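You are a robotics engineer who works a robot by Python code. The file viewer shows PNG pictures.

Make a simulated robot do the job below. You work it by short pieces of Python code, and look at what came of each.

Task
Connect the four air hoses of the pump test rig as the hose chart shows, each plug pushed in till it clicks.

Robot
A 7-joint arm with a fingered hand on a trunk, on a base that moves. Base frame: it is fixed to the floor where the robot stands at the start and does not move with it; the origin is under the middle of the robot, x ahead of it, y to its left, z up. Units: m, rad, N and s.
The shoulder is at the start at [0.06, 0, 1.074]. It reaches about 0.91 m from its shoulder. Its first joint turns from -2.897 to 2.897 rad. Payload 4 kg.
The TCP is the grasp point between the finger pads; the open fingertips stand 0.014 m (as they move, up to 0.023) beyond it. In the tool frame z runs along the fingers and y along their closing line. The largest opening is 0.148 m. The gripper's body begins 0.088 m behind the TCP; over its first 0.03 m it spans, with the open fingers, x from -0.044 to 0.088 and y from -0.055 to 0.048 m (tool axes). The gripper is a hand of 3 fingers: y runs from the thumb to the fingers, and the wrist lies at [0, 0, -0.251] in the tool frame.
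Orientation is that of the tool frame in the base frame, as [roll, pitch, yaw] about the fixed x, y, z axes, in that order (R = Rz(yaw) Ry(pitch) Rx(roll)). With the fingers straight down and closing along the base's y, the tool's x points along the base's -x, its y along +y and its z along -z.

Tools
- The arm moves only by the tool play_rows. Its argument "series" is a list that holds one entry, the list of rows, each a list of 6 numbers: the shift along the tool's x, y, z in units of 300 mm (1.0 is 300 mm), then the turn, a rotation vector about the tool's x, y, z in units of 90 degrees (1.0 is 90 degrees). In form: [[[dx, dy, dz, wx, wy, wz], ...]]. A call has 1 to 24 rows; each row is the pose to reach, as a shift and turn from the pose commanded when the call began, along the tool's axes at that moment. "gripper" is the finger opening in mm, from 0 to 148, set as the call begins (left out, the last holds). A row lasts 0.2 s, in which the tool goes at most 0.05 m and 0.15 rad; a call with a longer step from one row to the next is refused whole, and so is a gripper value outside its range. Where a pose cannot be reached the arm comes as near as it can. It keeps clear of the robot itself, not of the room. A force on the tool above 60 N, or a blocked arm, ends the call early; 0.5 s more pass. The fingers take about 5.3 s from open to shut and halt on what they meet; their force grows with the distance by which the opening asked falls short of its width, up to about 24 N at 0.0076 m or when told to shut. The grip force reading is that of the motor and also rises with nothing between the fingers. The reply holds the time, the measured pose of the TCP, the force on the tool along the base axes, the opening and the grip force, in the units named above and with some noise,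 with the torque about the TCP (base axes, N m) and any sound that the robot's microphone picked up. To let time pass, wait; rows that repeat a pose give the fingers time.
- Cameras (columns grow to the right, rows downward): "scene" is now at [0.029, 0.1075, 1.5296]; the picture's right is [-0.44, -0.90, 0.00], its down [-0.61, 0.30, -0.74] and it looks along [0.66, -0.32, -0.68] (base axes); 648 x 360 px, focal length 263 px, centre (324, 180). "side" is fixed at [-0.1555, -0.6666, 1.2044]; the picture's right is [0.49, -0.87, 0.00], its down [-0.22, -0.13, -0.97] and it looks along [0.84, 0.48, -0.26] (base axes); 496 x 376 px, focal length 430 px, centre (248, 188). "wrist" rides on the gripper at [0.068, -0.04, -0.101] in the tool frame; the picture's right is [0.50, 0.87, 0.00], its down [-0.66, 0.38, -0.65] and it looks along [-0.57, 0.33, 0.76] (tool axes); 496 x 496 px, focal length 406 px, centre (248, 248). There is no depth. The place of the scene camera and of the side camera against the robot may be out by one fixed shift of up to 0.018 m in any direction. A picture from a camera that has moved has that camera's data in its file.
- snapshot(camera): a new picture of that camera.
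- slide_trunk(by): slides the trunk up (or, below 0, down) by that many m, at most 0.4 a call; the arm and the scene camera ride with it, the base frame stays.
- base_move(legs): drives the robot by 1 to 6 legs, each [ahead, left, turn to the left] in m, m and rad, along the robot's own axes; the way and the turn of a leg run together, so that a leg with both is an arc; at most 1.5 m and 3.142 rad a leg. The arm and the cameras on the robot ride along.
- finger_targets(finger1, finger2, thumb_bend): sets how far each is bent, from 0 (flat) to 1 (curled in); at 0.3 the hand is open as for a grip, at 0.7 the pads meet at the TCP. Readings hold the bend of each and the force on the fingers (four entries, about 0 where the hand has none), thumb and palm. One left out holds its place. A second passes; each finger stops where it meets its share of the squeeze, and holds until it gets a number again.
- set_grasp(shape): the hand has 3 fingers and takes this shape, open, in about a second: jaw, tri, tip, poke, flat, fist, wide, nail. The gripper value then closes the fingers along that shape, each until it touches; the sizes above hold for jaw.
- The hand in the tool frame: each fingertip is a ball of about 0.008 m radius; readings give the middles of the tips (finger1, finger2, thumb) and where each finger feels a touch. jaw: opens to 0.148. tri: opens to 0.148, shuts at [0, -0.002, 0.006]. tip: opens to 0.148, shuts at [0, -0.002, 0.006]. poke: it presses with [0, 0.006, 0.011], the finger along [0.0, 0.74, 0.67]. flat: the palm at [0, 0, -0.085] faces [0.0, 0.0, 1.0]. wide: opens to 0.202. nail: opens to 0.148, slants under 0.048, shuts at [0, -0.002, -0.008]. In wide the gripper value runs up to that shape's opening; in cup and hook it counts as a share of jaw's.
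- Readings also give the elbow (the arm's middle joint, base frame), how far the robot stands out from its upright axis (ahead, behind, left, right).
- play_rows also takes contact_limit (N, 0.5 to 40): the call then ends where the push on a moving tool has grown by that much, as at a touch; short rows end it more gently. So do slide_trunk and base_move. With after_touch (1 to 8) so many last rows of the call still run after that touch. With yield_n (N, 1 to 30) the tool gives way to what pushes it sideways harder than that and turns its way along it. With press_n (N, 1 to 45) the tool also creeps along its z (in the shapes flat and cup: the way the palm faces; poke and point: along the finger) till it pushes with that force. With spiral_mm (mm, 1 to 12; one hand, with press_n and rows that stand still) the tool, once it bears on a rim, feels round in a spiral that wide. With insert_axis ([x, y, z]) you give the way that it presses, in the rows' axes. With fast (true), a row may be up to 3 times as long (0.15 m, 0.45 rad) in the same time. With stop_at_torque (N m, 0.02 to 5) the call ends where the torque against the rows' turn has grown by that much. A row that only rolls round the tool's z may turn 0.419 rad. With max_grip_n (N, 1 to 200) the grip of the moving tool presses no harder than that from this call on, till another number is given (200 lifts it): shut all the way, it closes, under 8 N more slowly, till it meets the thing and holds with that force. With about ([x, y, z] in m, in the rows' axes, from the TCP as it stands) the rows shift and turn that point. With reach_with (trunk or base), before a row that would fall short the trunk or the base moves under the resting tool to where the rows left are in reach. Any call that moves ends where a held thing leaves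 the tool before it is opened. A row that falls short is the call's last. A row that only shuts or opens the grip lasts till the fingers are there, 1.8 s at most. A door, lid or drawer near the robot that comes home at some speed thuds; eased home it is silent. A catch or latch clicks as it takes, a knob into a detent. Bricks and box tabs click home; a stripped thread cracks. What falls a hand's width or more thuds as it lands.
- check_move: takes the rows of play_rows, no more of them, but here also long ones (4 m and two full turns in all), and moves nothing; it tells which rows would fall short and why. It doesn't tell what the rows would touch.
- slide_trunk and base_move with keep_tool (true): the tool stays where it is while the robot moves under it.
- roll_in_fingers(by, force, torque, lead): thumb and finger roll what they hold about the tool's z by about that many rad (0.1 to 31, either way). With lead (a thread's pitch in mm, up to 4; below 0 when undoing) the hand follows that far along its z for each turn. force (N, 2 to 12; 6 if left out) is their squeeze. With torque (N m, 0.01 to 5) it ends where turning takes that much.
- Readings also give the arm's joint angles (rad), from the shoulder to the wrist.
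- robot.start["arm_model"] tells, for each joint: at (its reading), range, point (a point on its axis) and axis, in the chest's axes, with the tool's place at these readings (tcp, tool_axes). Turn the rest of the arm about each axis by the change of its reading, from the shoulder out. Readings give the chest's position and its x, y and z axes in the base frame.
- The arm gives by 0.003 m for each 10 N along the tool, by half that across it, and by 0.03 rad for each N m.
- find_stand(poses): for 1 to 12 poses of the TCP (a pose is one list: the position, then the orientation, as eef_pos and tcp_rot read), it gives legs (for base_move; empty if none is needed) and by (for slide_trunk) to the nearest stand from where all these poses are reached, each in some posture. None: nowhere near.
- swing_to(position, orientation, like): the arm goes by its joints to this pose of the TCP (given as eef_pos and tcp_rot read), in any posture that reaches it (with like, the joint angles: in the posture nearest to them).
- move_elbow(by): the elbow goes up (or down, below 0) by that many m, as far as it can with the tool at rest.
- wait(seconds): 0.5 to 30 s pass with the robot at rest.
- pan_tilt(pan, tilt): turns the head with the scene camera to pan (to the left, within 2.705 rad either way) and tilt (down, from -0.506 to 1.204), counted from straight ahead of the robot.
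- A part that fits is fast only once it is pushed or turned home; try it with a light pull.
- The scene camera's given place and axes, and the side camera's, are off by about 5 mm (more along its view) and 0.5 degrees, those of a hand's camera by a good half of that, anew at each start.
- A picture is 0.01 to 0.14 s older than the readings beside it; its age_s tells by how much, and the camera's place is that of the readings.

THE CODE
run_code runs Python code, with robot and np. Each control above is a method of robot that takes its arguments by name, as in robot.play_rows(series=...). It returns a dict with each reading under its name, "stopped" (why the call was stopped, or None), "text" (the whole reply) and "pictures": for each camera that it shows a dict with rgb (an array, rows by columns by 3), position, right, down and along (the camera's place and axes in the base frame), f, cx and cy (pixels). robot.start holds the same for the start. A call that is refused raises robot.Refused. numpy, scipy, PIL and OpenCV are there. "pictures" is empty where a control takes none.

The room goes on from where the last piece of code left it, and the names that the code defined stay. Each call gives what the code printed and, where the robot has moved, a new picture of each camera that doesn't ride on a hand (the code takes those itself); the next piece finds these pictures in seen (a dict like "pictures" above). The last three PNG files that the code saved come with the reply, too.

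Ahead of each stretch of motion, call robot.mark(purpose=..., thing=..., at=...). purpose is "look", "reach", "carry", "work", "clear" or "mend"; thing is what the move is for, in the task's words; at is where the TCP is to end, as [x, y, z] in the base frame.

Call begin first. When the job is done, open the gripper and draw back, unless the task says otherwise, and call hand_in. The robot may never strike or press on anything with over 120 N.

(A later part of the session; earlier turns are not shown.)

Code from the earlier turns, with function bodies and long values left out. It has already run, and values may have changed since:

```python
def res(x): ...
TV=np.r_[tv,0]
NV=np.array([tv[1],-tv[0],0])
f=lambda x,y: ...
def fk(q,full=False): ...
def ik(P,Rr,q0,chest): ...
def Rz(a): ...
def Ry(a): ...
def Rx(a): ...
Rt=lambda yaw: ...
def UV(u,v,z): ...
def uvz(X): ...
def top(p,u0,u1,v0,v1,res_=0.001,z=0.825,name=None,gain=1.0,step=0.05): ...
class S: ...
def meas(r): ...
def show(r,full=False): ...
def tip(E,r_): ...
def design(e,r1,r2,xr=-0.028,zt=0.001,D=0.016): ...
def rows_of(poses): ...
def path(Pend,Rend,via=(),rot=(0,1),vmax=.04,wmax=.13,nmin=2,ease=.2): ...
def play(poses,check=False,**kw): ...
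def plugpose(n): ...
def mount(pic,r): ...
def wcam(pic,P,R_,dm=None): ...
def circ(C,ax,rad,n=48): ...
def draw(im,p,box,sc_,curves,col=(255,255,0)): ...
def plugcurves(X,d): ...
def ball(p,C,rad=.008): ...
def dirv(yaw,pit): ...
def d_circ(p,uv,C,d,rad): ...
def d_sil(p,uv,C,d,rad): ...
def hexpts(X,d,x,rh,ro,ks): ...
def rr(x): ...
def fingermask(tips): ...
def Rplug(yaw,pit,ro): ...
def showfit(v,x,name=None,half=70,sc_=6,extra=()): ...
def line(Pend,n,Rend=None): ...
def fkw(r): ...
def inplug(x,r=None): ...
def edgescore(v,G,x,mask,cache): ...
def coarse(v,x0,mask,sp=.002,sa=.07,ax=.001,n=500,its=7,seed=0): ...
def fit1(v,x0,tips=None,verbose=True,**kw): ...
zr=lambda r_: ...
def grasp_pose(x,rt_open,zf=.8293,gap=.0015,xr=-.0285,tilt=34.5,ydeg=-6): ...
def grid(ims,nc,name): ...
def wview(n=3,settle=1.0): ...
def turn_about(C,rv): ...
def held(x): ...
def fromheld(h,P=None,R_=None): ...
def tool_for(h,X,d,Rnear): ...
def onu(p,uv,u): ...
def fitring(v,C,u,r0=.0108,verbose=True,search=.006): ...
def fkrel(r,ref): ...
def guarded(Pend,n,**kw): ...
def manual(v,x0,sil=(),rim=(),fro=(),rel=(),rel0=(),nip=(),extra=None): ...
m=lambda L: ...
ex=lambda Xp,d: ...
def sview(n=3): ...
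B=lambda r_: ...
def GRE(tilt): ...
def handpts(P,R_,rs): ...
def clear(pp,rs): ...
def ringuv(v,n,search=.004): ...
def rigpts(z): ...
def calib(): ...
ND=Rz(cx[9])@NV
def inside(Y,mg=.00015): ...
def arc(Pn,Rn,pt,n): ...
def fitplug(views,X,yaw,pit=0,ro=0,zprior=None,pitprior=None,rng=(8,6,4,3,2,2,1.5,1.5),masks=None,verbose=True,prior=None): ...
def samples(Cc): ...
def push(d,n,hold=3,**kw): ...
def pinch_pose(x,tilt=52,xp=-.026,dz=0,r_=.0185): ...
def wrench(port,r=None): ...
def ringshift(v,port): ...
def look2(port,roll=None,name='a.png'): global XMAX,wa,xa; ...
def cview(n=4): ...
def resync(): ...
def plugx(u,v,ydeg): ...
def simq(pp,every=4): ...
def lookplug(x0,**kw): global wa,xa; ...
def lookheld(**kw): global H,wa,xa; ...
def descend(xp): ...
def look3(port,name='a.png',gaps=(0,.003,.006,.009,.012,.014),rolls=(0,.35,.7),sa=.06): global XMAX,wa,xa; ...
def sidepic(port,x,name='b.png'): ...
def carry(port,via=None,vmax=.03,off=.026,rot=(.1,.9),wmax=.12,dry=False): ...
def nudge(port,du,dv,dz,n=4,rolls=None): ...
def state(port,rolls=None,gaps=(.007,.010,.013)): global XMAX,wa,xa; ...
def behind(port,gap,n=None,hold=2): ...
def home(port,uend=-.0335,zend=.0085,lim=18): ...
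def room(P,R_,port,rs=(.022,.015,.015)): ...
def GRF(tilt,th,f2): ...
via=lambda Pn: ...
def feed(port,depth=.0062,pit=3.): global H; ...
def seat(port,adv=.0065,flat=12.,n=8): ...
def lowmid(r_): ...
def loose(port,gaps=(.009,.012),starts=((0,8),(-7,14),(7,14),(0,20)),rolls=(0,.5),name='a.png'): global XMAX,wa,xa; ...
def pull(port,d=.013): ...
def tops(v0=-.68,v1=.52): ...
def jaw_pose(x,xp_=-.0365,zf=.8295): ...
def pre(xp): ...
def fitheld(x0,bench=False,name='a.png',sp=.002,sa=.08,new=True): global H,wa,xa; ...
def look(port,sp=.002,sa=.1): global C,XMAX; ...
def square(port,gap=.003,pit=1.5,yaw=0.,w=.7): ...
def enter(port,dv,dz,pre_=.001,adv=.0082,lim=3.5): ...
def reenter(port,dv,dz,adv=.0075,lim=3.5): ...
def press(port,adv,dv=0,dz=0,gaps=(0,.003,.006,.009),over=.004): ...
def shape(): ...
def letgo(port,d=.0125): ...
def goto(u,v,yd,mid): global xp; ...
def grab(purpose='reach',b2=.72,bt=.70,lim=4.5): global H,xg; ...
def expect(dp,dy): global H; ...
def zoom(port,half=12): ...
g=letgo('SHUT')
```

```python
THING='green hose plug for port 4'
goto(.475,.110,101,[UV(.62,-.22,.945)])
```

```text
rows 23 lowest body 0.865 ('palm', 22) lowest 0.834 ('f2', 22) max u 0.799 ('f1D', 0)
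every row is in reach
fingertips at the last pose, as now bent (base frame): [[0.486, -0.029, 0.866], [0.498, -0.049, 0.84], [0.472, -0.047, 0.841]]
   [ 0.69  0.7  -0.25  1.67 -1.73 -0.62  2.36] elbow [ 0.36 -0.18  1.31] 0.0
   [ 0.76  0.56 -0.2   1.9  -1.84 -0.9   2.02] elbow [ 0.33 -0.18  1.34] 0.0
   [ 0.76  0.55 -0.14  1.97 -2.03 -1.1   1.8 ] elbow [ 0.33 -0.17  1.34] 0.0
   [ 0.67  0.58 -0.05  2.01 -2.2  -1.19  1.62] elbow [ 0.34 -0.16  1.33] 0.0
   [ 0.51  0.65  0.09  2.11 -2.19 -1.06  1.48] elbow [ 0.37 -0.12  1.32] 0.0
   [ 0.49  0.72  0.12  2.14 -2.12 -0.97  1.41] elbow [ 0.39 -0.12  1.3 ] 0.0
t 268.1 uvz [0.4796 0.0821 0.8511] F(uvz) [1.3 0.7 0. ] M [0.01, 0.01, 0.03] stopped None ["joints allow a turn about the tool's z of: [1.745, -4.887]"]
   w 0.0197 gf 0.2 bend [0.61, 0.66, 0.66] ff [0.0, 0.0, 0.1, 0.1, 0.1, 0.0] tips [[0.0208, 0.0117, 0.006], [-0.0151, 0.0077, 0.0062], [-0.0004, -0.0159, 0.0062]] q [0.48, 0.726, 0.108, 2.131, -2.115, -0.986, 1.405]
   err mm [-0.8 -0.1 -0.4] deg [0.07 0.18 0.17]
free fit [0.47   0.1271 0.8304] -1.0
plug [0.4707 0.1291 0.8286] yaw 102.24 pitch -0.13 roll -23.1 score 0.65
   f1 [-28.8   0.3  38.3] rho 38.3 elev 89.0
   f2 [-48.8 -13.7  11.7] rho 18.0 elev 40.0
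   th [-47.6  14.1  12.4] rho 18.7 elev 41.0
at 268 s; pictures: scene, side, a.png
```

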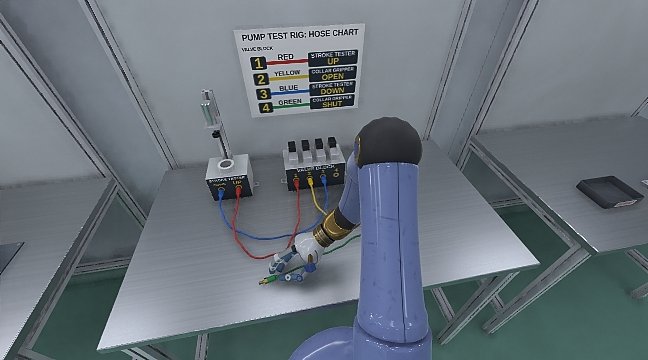

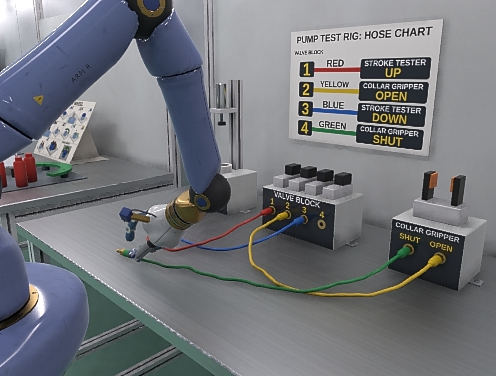

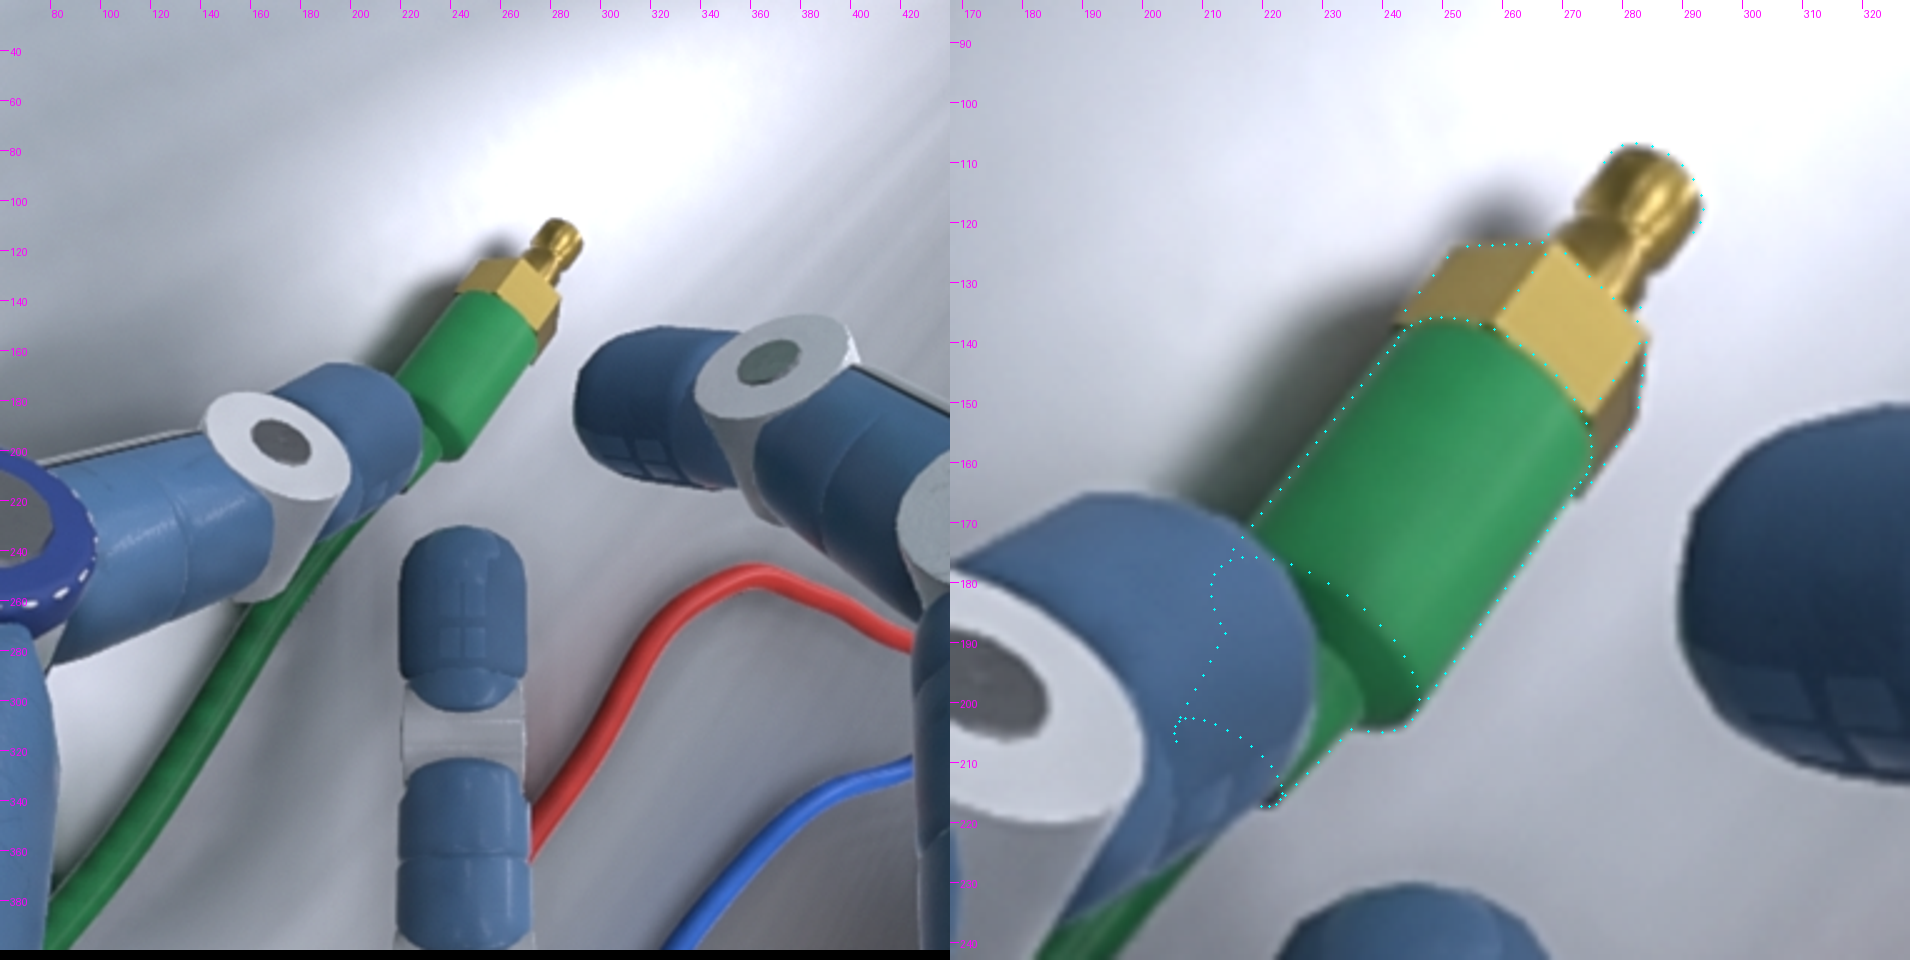

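```python
grab()
```

```text
t 270.3 uvz [0.4794 0.092  0.8383] F(uvz) [0.9 0.6 3.9] M [0.0, 0.0, -0.03] stopped stopped in row 8: the force on the tool changed by as much as was asked; the commanded pose now lies on the row's line, as far along as the tool got ['touch: [-, -, [-0.0053, -0.0177, 0.0154]]', "joints allow a turn about the tool's z of: [1.745, -4.887]", "stopped in row 8: the force on the tool changed by as much as was asked; the commanded pose now lies on the row's line, as far along as the tool got"]
   w 0.0191 gf 2.1 bend [0.61, 0.66, 0.66] ff [0.0, 0.1, 0.1, 0.1, 3.1, 0.0] tips [[0.0208, 0.0117, 0.006], [-0.0143, 0.0084, 0.0051], [0.0001, -0.0145, 0.0055]] q [0.457, 0.764, 0.119, 2.119, -2.1, -0.963, 1.389]
   err mm [ 0.8 -0.6  4.3] deg [ 0.16  0.18 -0.11]
   touch at mm [-0.4  1.1  1.6]
t 271.6 uvz [0.4784 0.0928 0.838 ] F(uvz) [-0.7 -0.7 -0.9] M [-0.04, 0.01, -0.02] stopped None ['mean force: [-0.25, -0.26, 1.15]', 'touch: [-, [-0.0075, 0.0028, 0.0089], [-0.0031, -0.0037, 0.0078]]']
   w 0.0142 gf 2.8 bend [0.61, 0.67, 0.7] ff [0.0, 3.4, 0.0, 0.0, 3.2, 0.0] tips [[0.0208, 0.0117, 0.006], [-0.01, 0.008, 0.007], [-0.0004, -0.0077, 0.0056]] q [0.457, 0.764, 0.119, 2.119, -2.1, -0.962, 1.388]
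   err mm [-0.2  0.2 -1.1] deg [ 0.09  0.23 -0.03]
plug [0.4706 0.1321 0.8294] yaw 104.9 pitch -0.3 roll -8.0 score 0.65 tips apart 18.5 free fit tip off by [-0.6 -2.2  1.7]
   f1 [-21.2   1.8  25.1] rho 25.1 elev 86.0
   f2 [-38.   -9.7   1.6] rho 9.8 elev 10.0
   th [-37.9   8.8   2.8] rho 9.2 elev 18.0
at 272 s; pictures: scene, side, a.png
```

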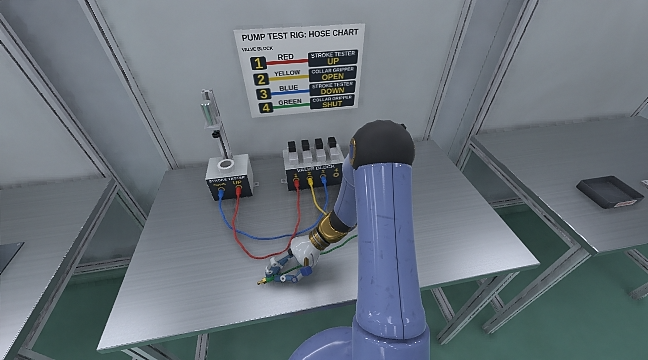

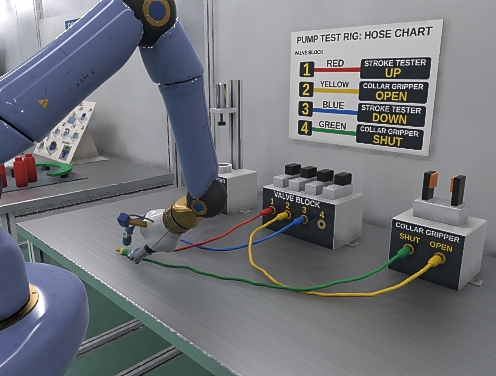

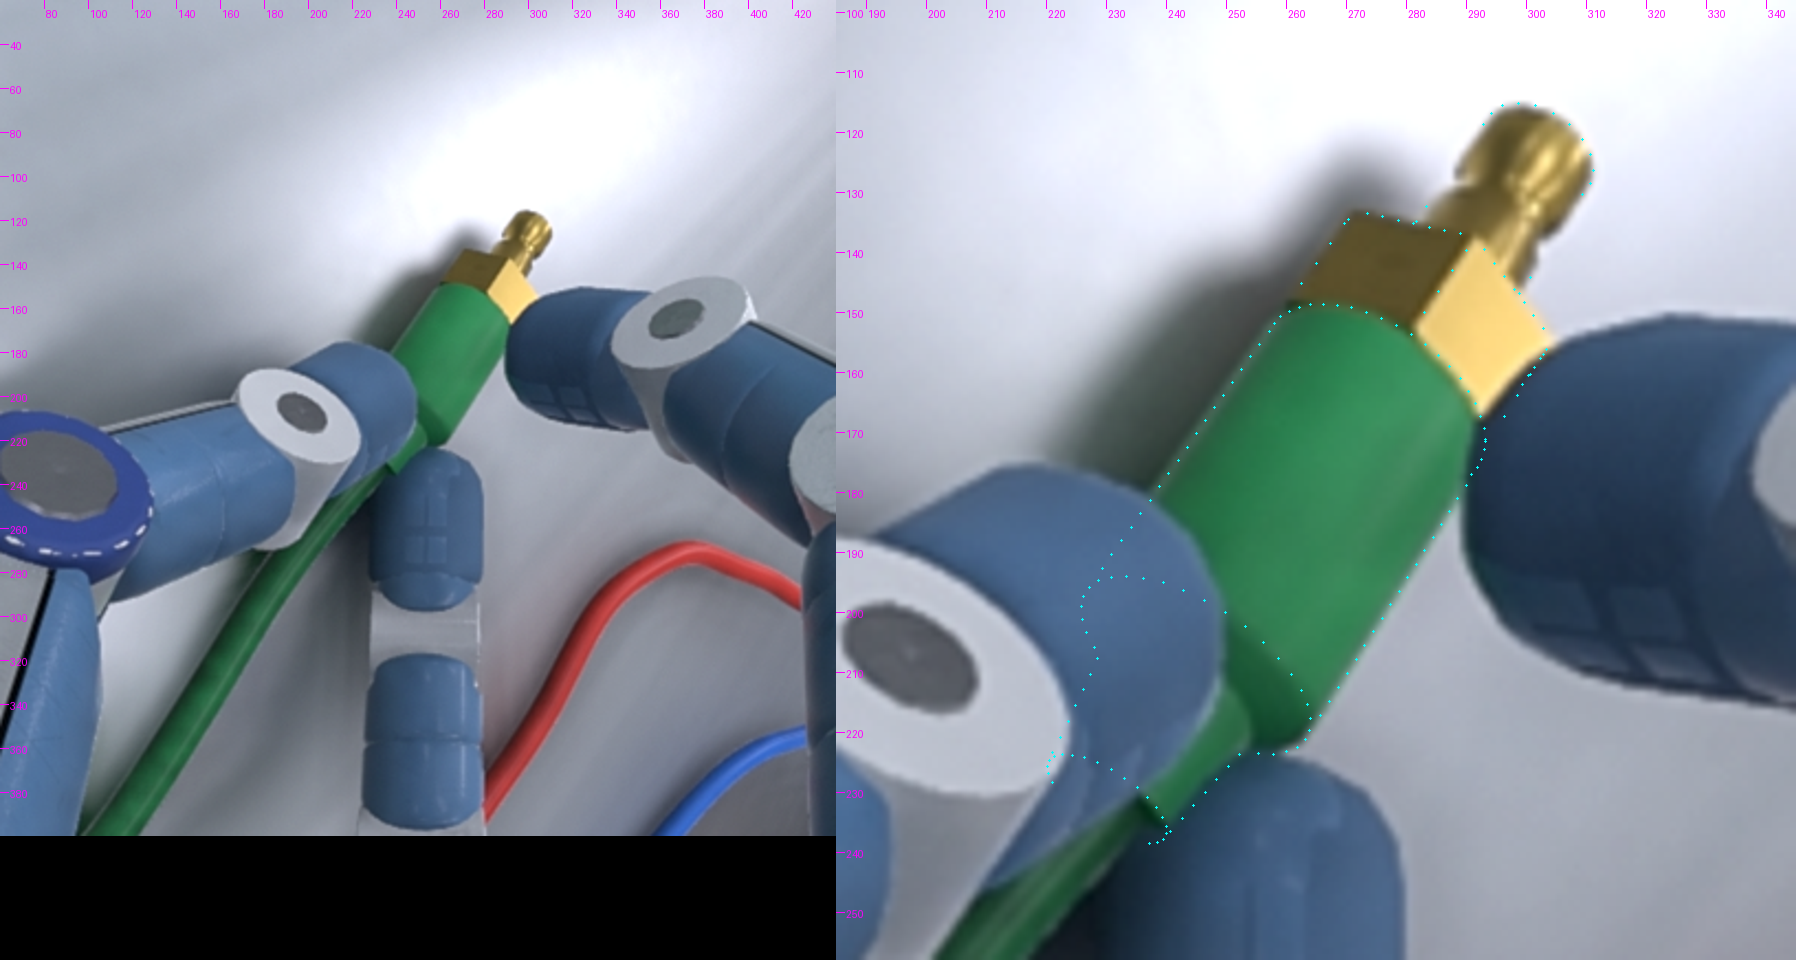

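```python
expect(6,0)
r=carry('4',via=lambda Pn:[S.P+[0,0,.04]+.004*NV-.003*TV, UV(.60,.025,.92), UV(.70,-.145,.925), Pn-.015*ND+[0,0,.009]],vmax=.026,off=.024,rot=(.05,.85),wmax=.125)
if r['stopped']: resync()
else: look('4',sp=.003,sa=.12)
```

```text
rows 24 lowest body 0.856 ('palm', 0) lowest 0.825 ('f2', 0) max u 0.781 ('f1', 23)
every row is in reach
t 276.6 uvz [ 0.7545 -0.1463  0.8848] F(uvz) [-0.2  0.5 -0.5] M [-0.04, -0.01, 0.01] stopped None ['touch: [-, [-0.0088, 0.0031, 0.0091], [-0.0031, -0.0037, 0.008]]', "joints allow a turn about the tool's z of: [4.363, -6.283]"]
   w 0.0142 gf 3.2 bend [0.61, 0.67, 0.7] ff [0.0, 2.8, 0.0, 0.0, 3.0, 0.1] tips [[0.0208, 0.0117, 0.006], [-0.01, 0.008, 0.007], [-0.0004, -0.0077, 0.0056]] q [0.321, 0.668, -0.127, 1.946, -0.447, -0.321, 1.447]
   err mm [ 0.7  1.1 -0.7] deg [-0.    0.41  0.51]
plug [ 0.793  -0.1493  0.8754] yaw 0.6 pitch 0.1 roll -2.0 score 0.64 tips apart 18.5 free fit tip off by [-0.4  0.2  0.3]
   f1 [-18.6   1.6  23.6] rho 23.6 elev 86.0
   f2 [-37.8  -9.7   2. ] rho 9.9 elev 12.0
   th [-37.5   8.7   3.2] rho 9.3 elev 20.0
ring [ 0.817  -0.1517  0.8767] r 0.01122 n 80 mad 0.047
   tip-port mm [-8.   0.4 -0.3] ring-port [-0.  -2.1  1. ]
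at 277 s; pictures: scene, side, a.png, b.png
```

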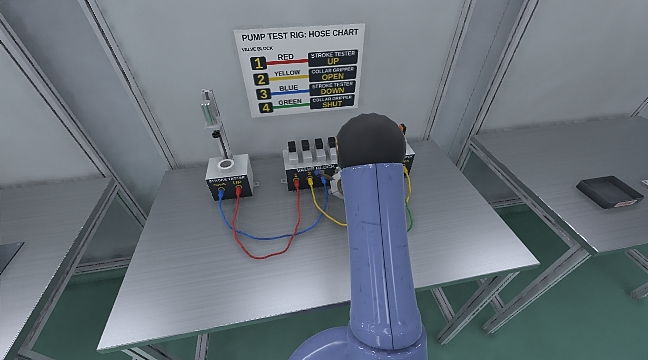

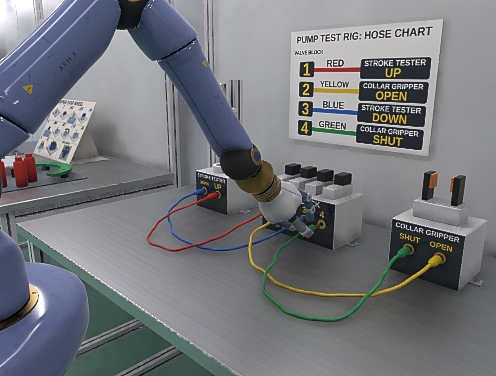

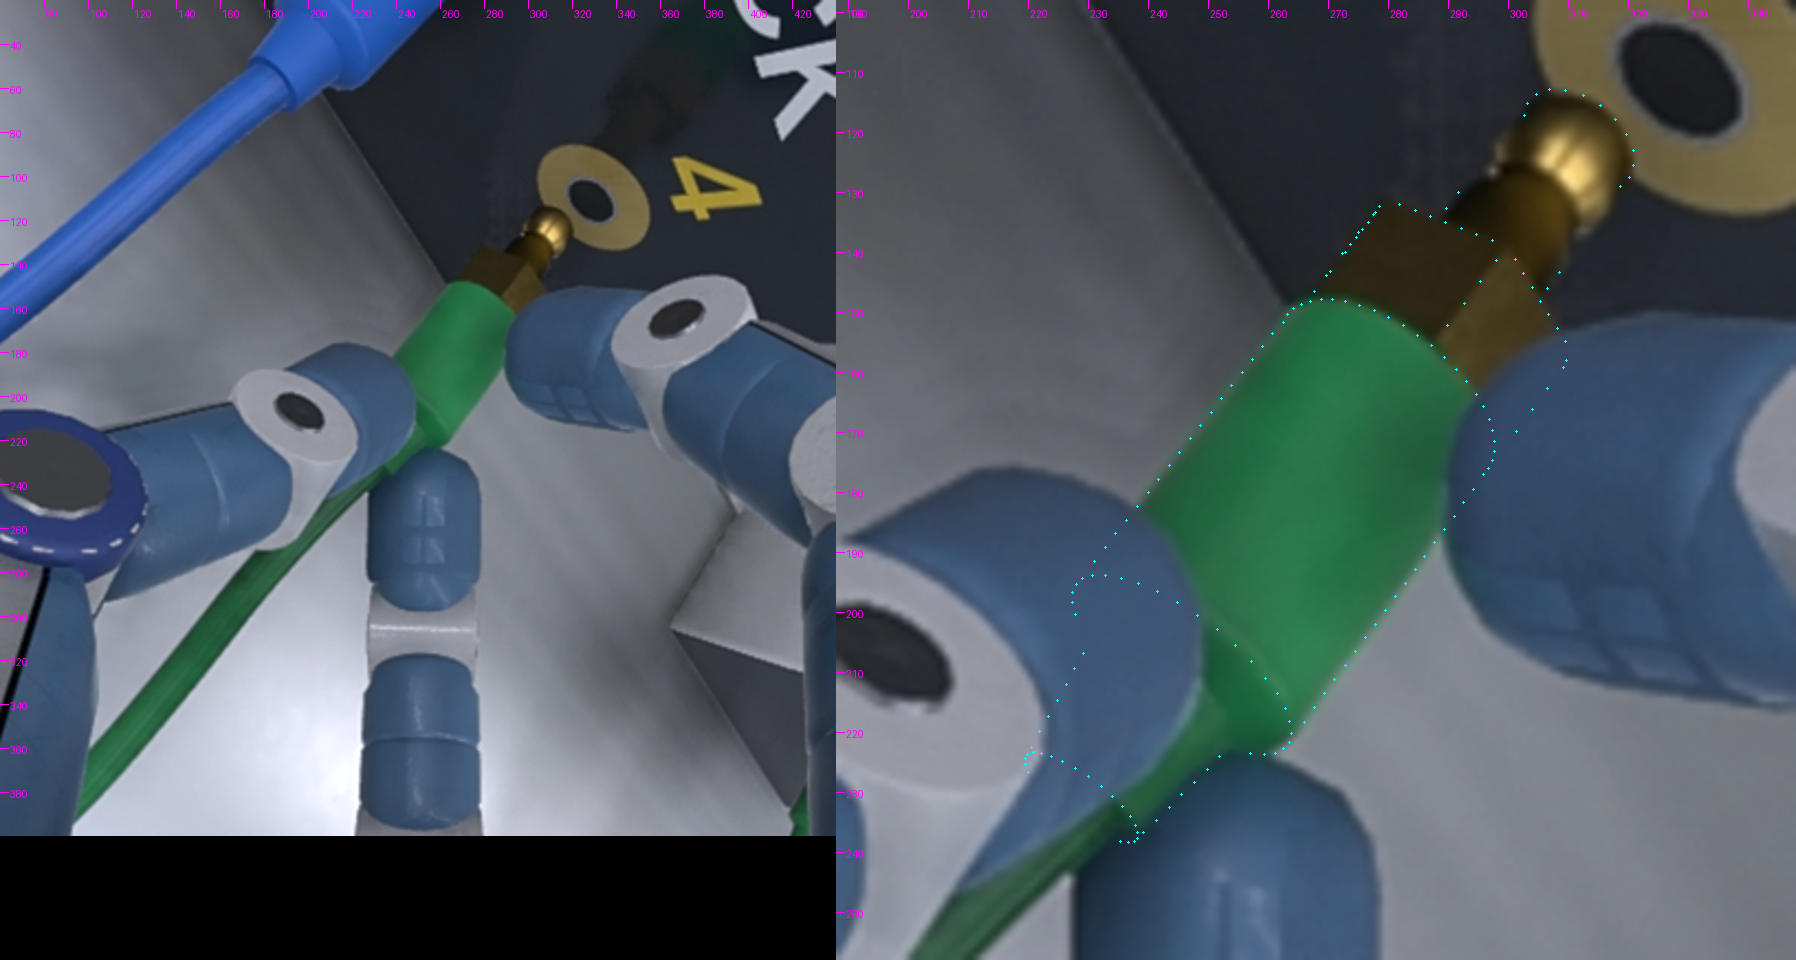

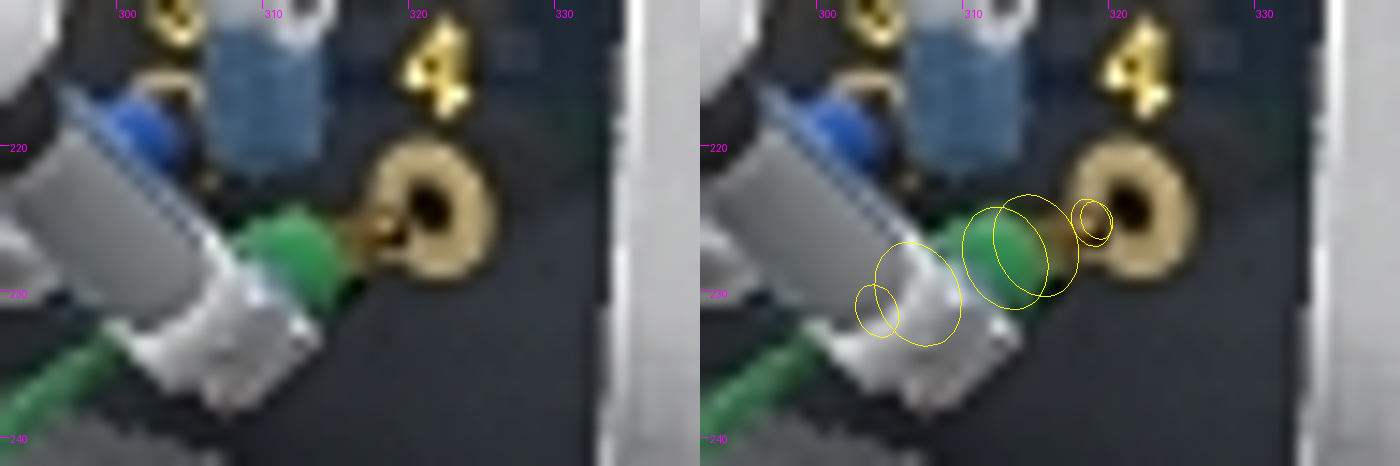

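```python
enter('4',-.0018,.0014,pre_=.006,adv=.008)
```

```text
t 279.2 uvz [ 0.7669 -0.1483  0.8855] F(uvz) [-2.7 -0.  -0.4] M [0.03, 0.01, -0.03] stopped None ['mean force: [-2.91, 0.73, -0.59]', 'touch: [-, [-0.008, 0.0034, 0.0091], [-0.0027, -0.004, 0.009]]', "joints allow a turn about the tool's z of: [4.363, -6.283]"]
   w 0.0143 gf 4.2 bend [0.61, 0.67, 0.69] ff [0.0, 3.4, 0.0, 0.1, 4.0, 0.0] tips [[0.0208, 0.0117, 0.006], [-0.01, 0.008, 0.007], [-0.0004, -0.0077, 0.0056]] q [0.342, 0.688, -0.103, 1.895, -0.464, -0.288, 1.457]
   err mm [-0.9  0.8 -1.4] deg [-0.    0.41  0.51]
   fk-cmd mm [-1.6 -0.5 -0.8]
   F [-3.  -0.1 -0.6] M at mouth [ 0.026 -0.041 -0.023]
   shift [-0.8  1.5 -1.7] gap mm 11.0 yaw 0.9 pitch 1.8 roll -1.0 score 0.55
   f1 [-17.7   1.8  23.8] rho 23.9 elev 86.0
   f2 [-37.7  -9.4   2.9] rho 9.8 elev 17.0
   th [-37.3   9.    4.1] rho 9.9 elev 24.0
at 279 s; pictures: scene, side, a.png, b.png
```

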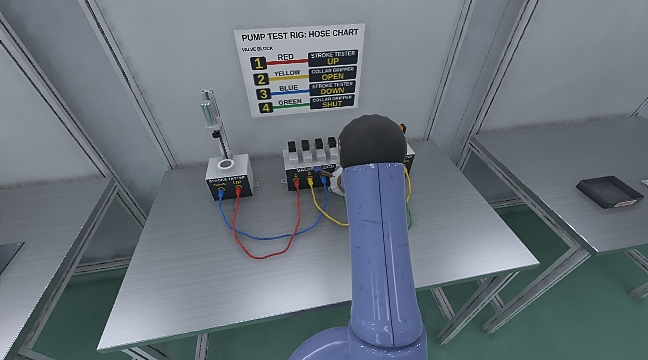

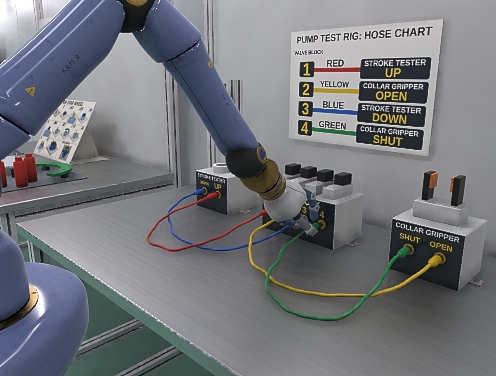

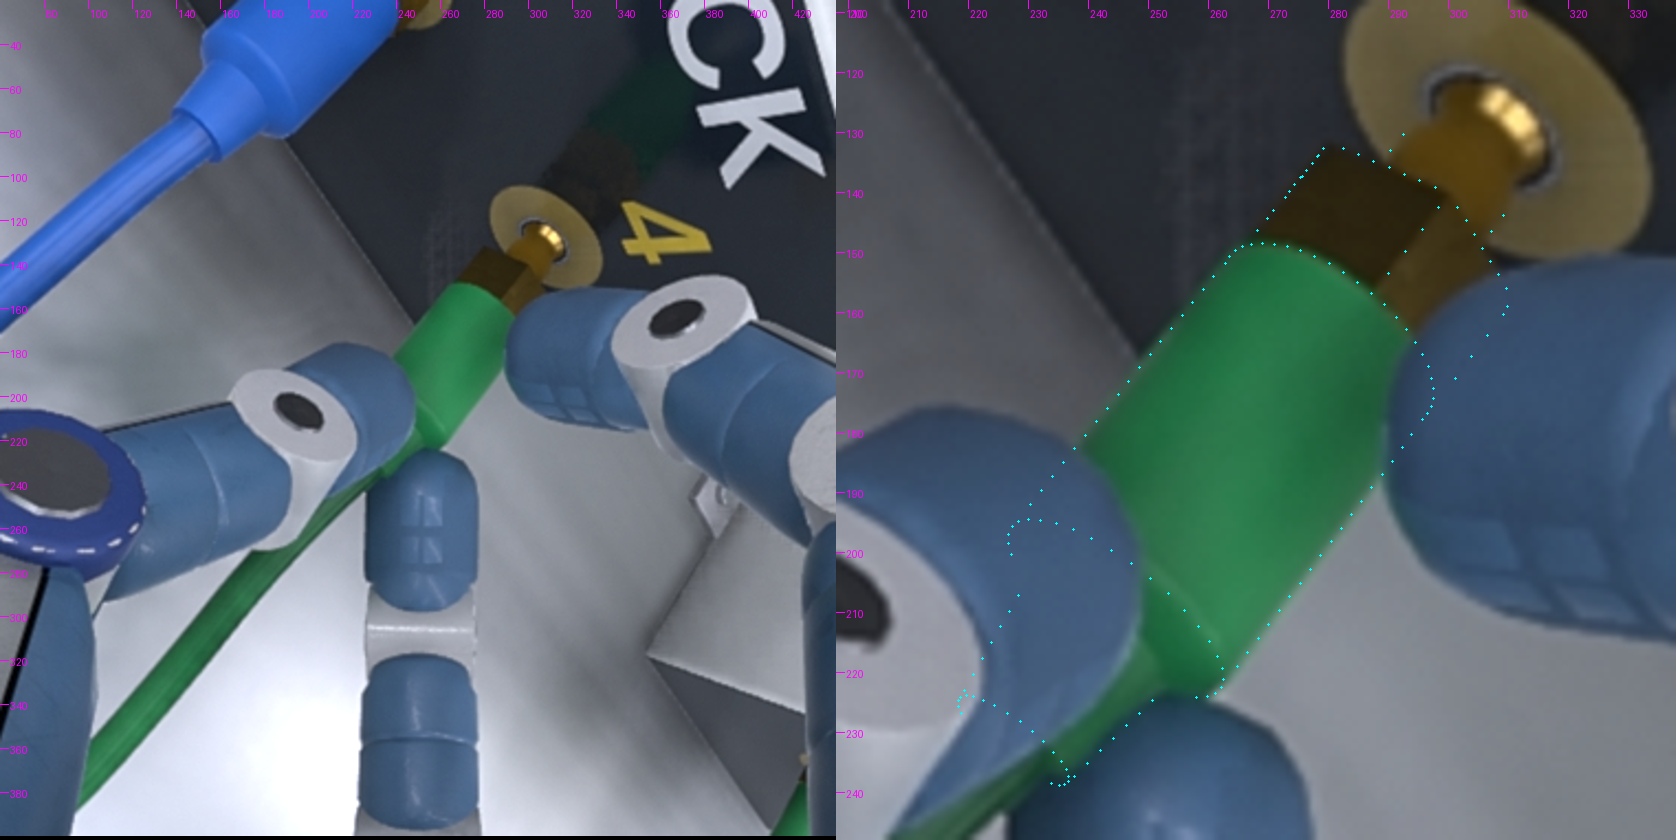

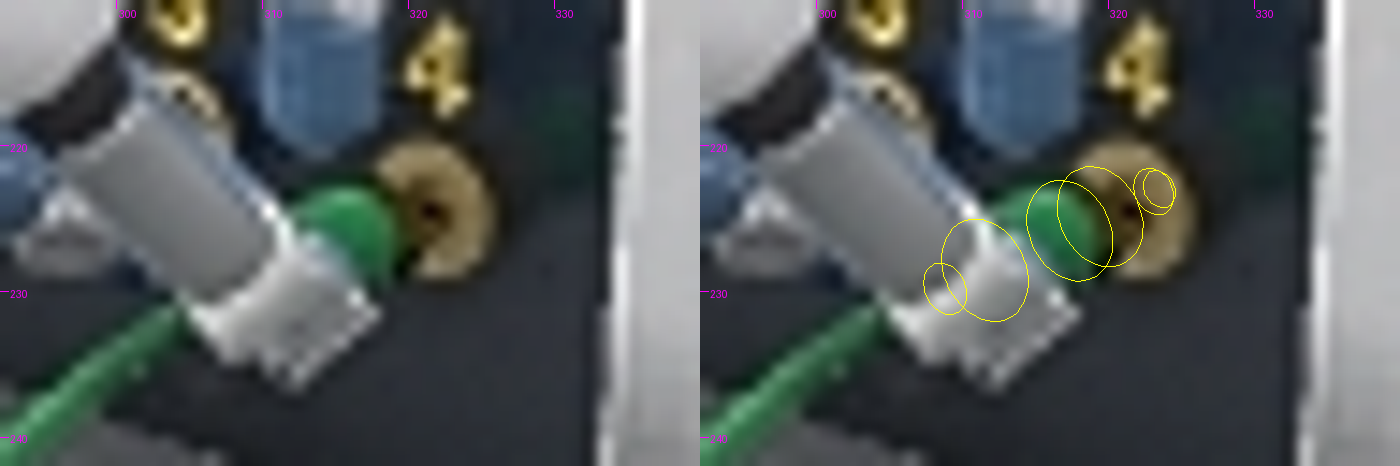

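```python
g=press('4',.0166,-.0002,.0014,gaps=(0,.002,.005),over=.007)
print(g, [l for l in S.r['text'].split('\n') if 'heard' in l])
```

```text
t 281.9 uvz [ 0.779  -0.1481  0.8874] F(uvz) [-14.2   1.5   1.5] M [0.07, 0.13, 0.06] stopped None ['mean force: [-13.18, 5.73, 1.31]', 'touch: [-, [-0.0098, 0.0026, 0.0089], [0.0, -0.0053, 0.0112]]', "joints allow a turn about the tool's z of: [4.363, -6.283]", 'heard: snap']
   w 0.0142 gf 8.5 bend [0.61, 0.67, 0.7] ff [0.0, 3.3, 0.1, 0.0, 14.1, 0.0] tips [[0.0208, 0.0117, 0.006], [-0.0116, 0.0065, 0.0071], [-0.0001, -0.0082, 0.0067]] q [0.368, 0.707, -0.066, 1.838, -0.485, -0.241, 1.468]
   err mm [-5.3  1.2 -0.9] deg [-0.04  0.67  0.45]
   F [-14.2   2.1   1.3] M at mouth [0.011 0.028 0.003]
   cam shift [ 0.9  2.1 -0.7]
   gap mm -0.5 yaw -0.1 pitch 0.5 roll 1.0 score 0.53
   tips in plug [[-17.5, -0.8, 25.1], [-38.3, -12.0, 2.3], [-36.2, 6.4, 4.3]]
-0.0004907973053209305 ['heard: snap']
at 282 s; pictures: scene, side, a.png, b.png
```

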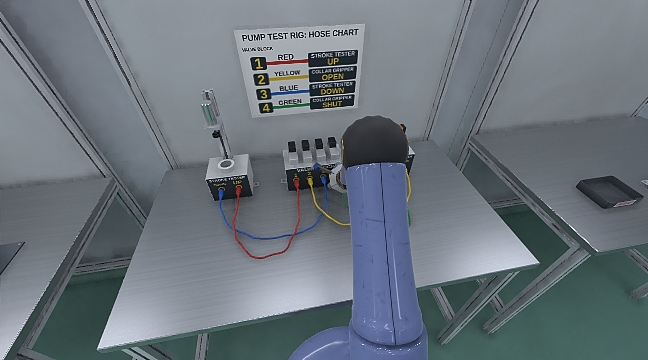

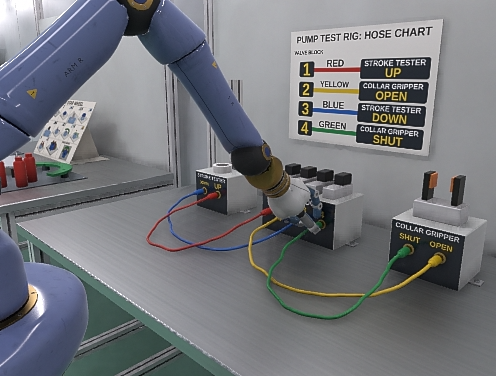

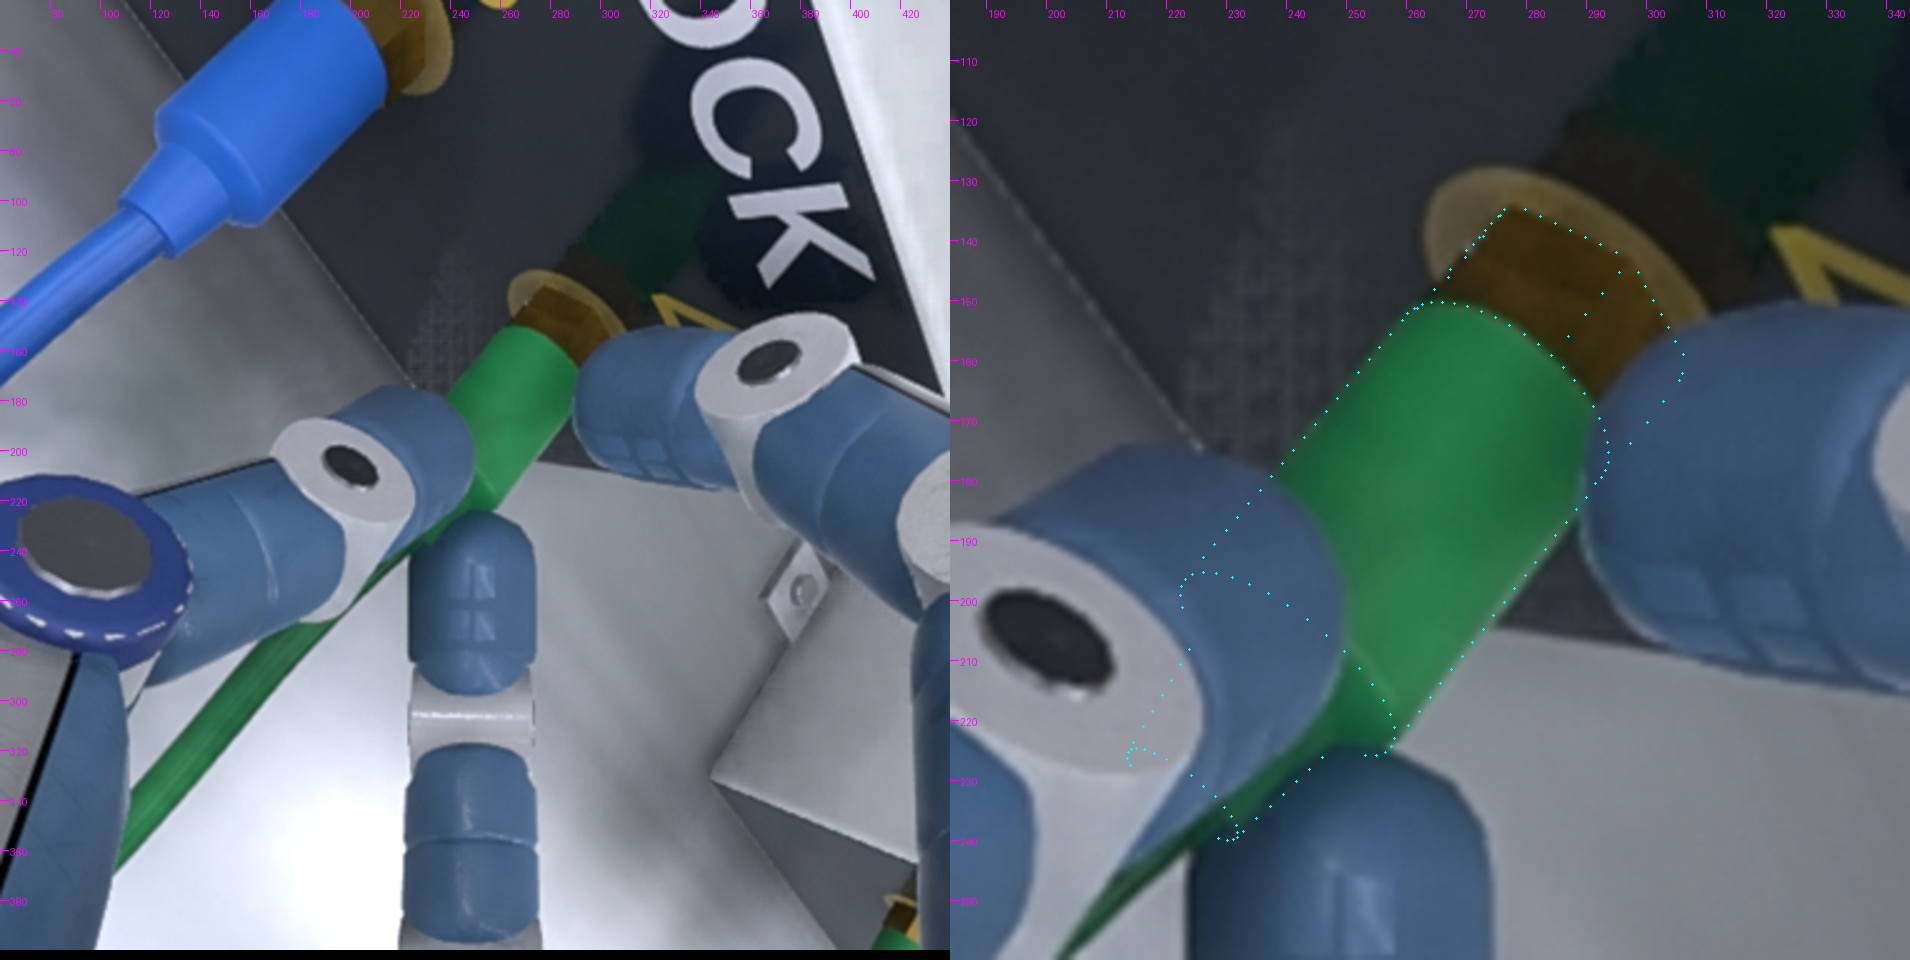

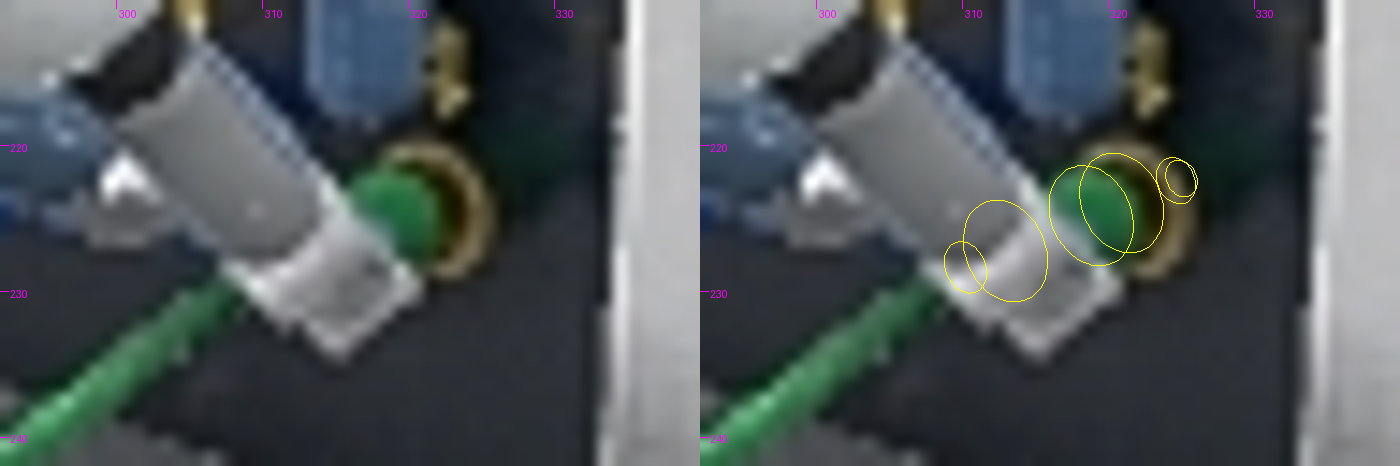

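```python
g=letgo('4');print(g)
```

```text
t 283.4 uvz [ 0.7731 -0.1488  0.8873] F(uvz) [-1.2 -1.2  0.7] M [-0.03, 0.01, 0.0] stopped None ['touch: [-, [-0.0064, 0.0003, 0.0125], [-0.0026, -0.0039, 0.0101]]', "joints allow a turn about the tool's z of: [4.363, -6.283]"]
   w 0.0149 gf 1.1 bend [0.61, 0.7, 0.69] ff [0.0, 2.0, 0.0, 0.0, 0.5, 0.1] tips [[0.0208, 0.0117, 0.006], [-0.0066, 0.0045, 0.0048], [-0.0001, -0.0104, 0.0058]] q [0.354, 0.693, -0.089, 1.873, -0.466, -0.271, 1.456]
   err mm [ 1.2  0.6 -1. ] deg [0.03 0.29 0.31]
   F [-1.2 -1.2  0.7] M at mouth [-0.018  0.018  0.052]
t 284.3 uvz [ 0.7713 -0.1497  0.8873] F(uvz) [-0.1 -0.   0.6] M [-0.03, 0.02, 0.0] stopped None ['mean force: [-0.44, -0.29, 0.29]']
   w 0.0192 gf 0.1 bend [0.61, 0.66, 0.66] ff [0.0, 0.0, 0.0, 0.0, 0.1, 0.0] tips [[0.0208, 0.0117, 0.006], [-0.0135, 0.0077, 0.0057], [-0.001, -0.0149, 0.0061]] q [0.354, 0.693, -0.087, 1.873, -0.466, -0.271, 1.456]
   err mm [-0.6 -0.3 -1. ] deg [0.03 0.29 0.42]
   cam shift [1.4 1.5 0.1]
   gap mm -0.2 yaw 0.8 pitch 1.8 roll 2.0 score 0.68
   f1 [-23.9  -0.2  26.8] rho 26.9 elev 90.0
   f2 [-47.1 -12.7   4.6] rho 13.5 elev 20.0
   th [-45.6  13.1   3.8] rho 13.6 elev 16.0
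-0.00019148470349076178
at 284 s; pictures: scene, side, a.png
```

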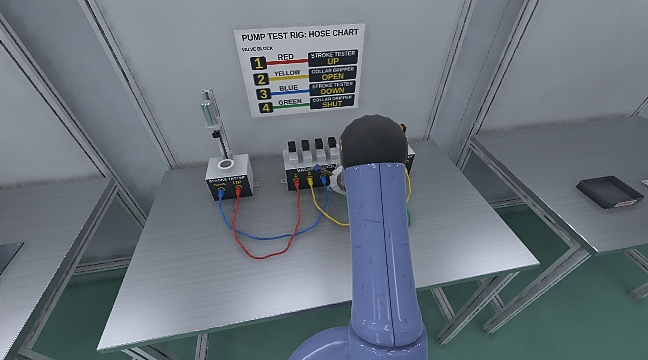

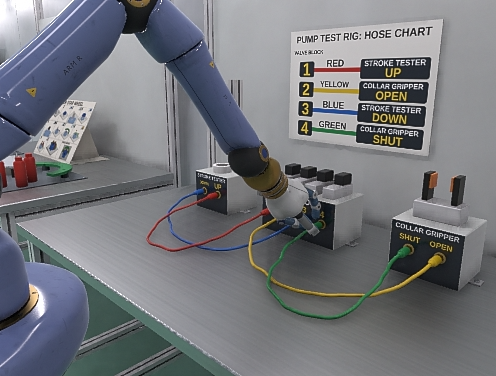

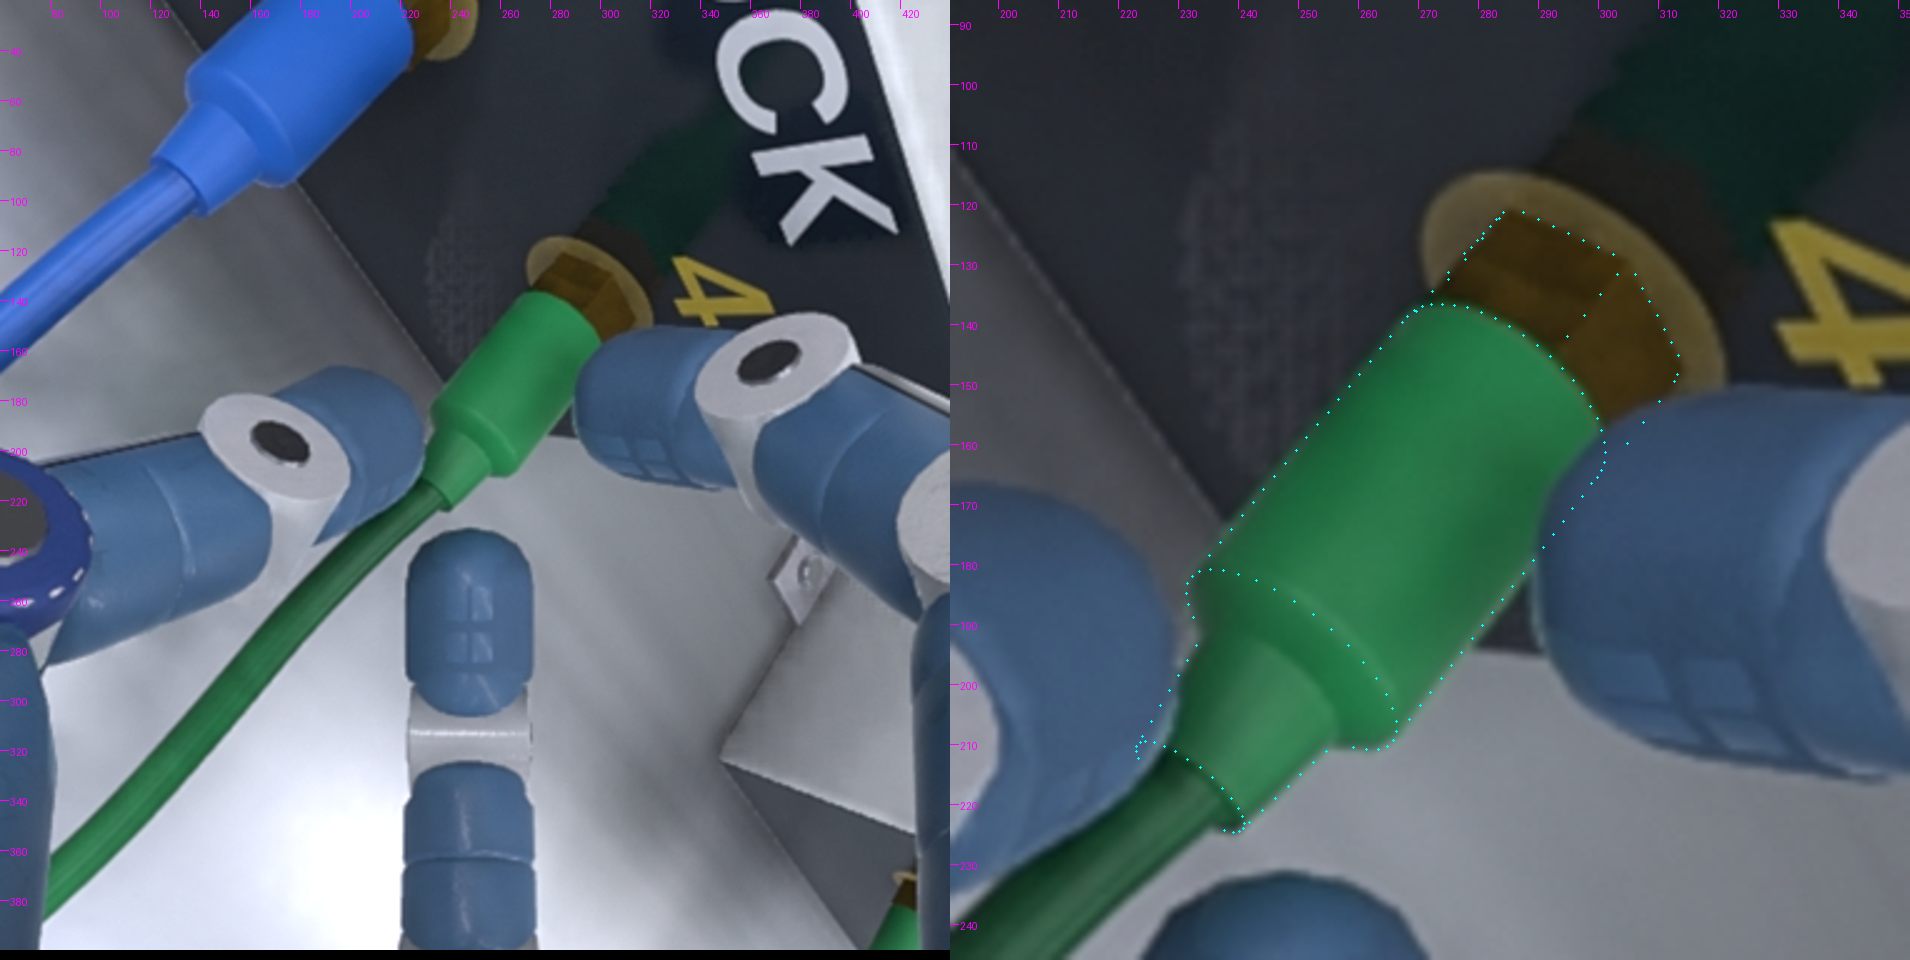

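```python
Pe=UV(.56,-.15,1.03)
pp=path(Pe,S.R,via=[S.P+[0,0,.035]-.022*ND],vmax=.03,ease=.15)
clear(pp,(0.022,0.015,0.015))
ck=robot.check_move(series=[rows_of(pp)] if np.ndim(rows_of(pp))==2 else rows_of(pp))['text'];print(ck)
if ck.startswith('every'):
    robot.mark(purpose='clear',thing='air hoses',at=Pe.tolist())
    r=play(pp,gripper=100)
    from PIL import Image
    def pic(n):
        p=robot.snapshot(camera=n)['pictures'][n]['rgb'];return Image.fromarray(np.asarray(p).astype('uint8'))
    pic('side').crop((130,10,490,340)).resize((1800,1650),Image.LANCZOS).save('a.png')
    pic('scene').crop((180,10,450,280)).resize((1350,1350),Image.LANCZOS).save('b.png')
    pic('wrist').resize((1240,1240),Image.LANCZOS).save('c.png')
```

```text
rows 11 lowest body 0.917 ('palm', 0) lowest 0.877 ('th', 0) max u 0.794 ('f1', 0)
every row is in reach
fingertips at the last pose, as now bent (base frame): [[0.522, -0.299, 1.043], [0.497, -0.306, 1.02], [0.505, -0.28, 1.02]]
t 287.1 uvz [ 0.5608 -0.1491  1.0297] F(uvz) [ 0.  -0.4  0.5] M [0.0, 0.01, -0.02] stopped None ["joints allow a turn about the tool's z of: [0.873, -5.236]"]
   w 0.0986 gf 0.0 bend [0.43, 0.43, 0.44] ff [0.0, 0.1, 0.1, 0.0, 0.1, 0.0] tips [[0.0504, 0.0292, 0.0063], [-0.0493, 0.0285, 0.0057], [0.0003, -0.0575, 0.0062]] q [0.611, -0.12, 0.045, 2.51, -1.307, -0.197, 2.169]
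   err mm [ 0.8  0.9 -0.3] deg [0.07 0.24 0.31]
at 287 s; pictures: scene, side, a.png, b.png, c.png
```

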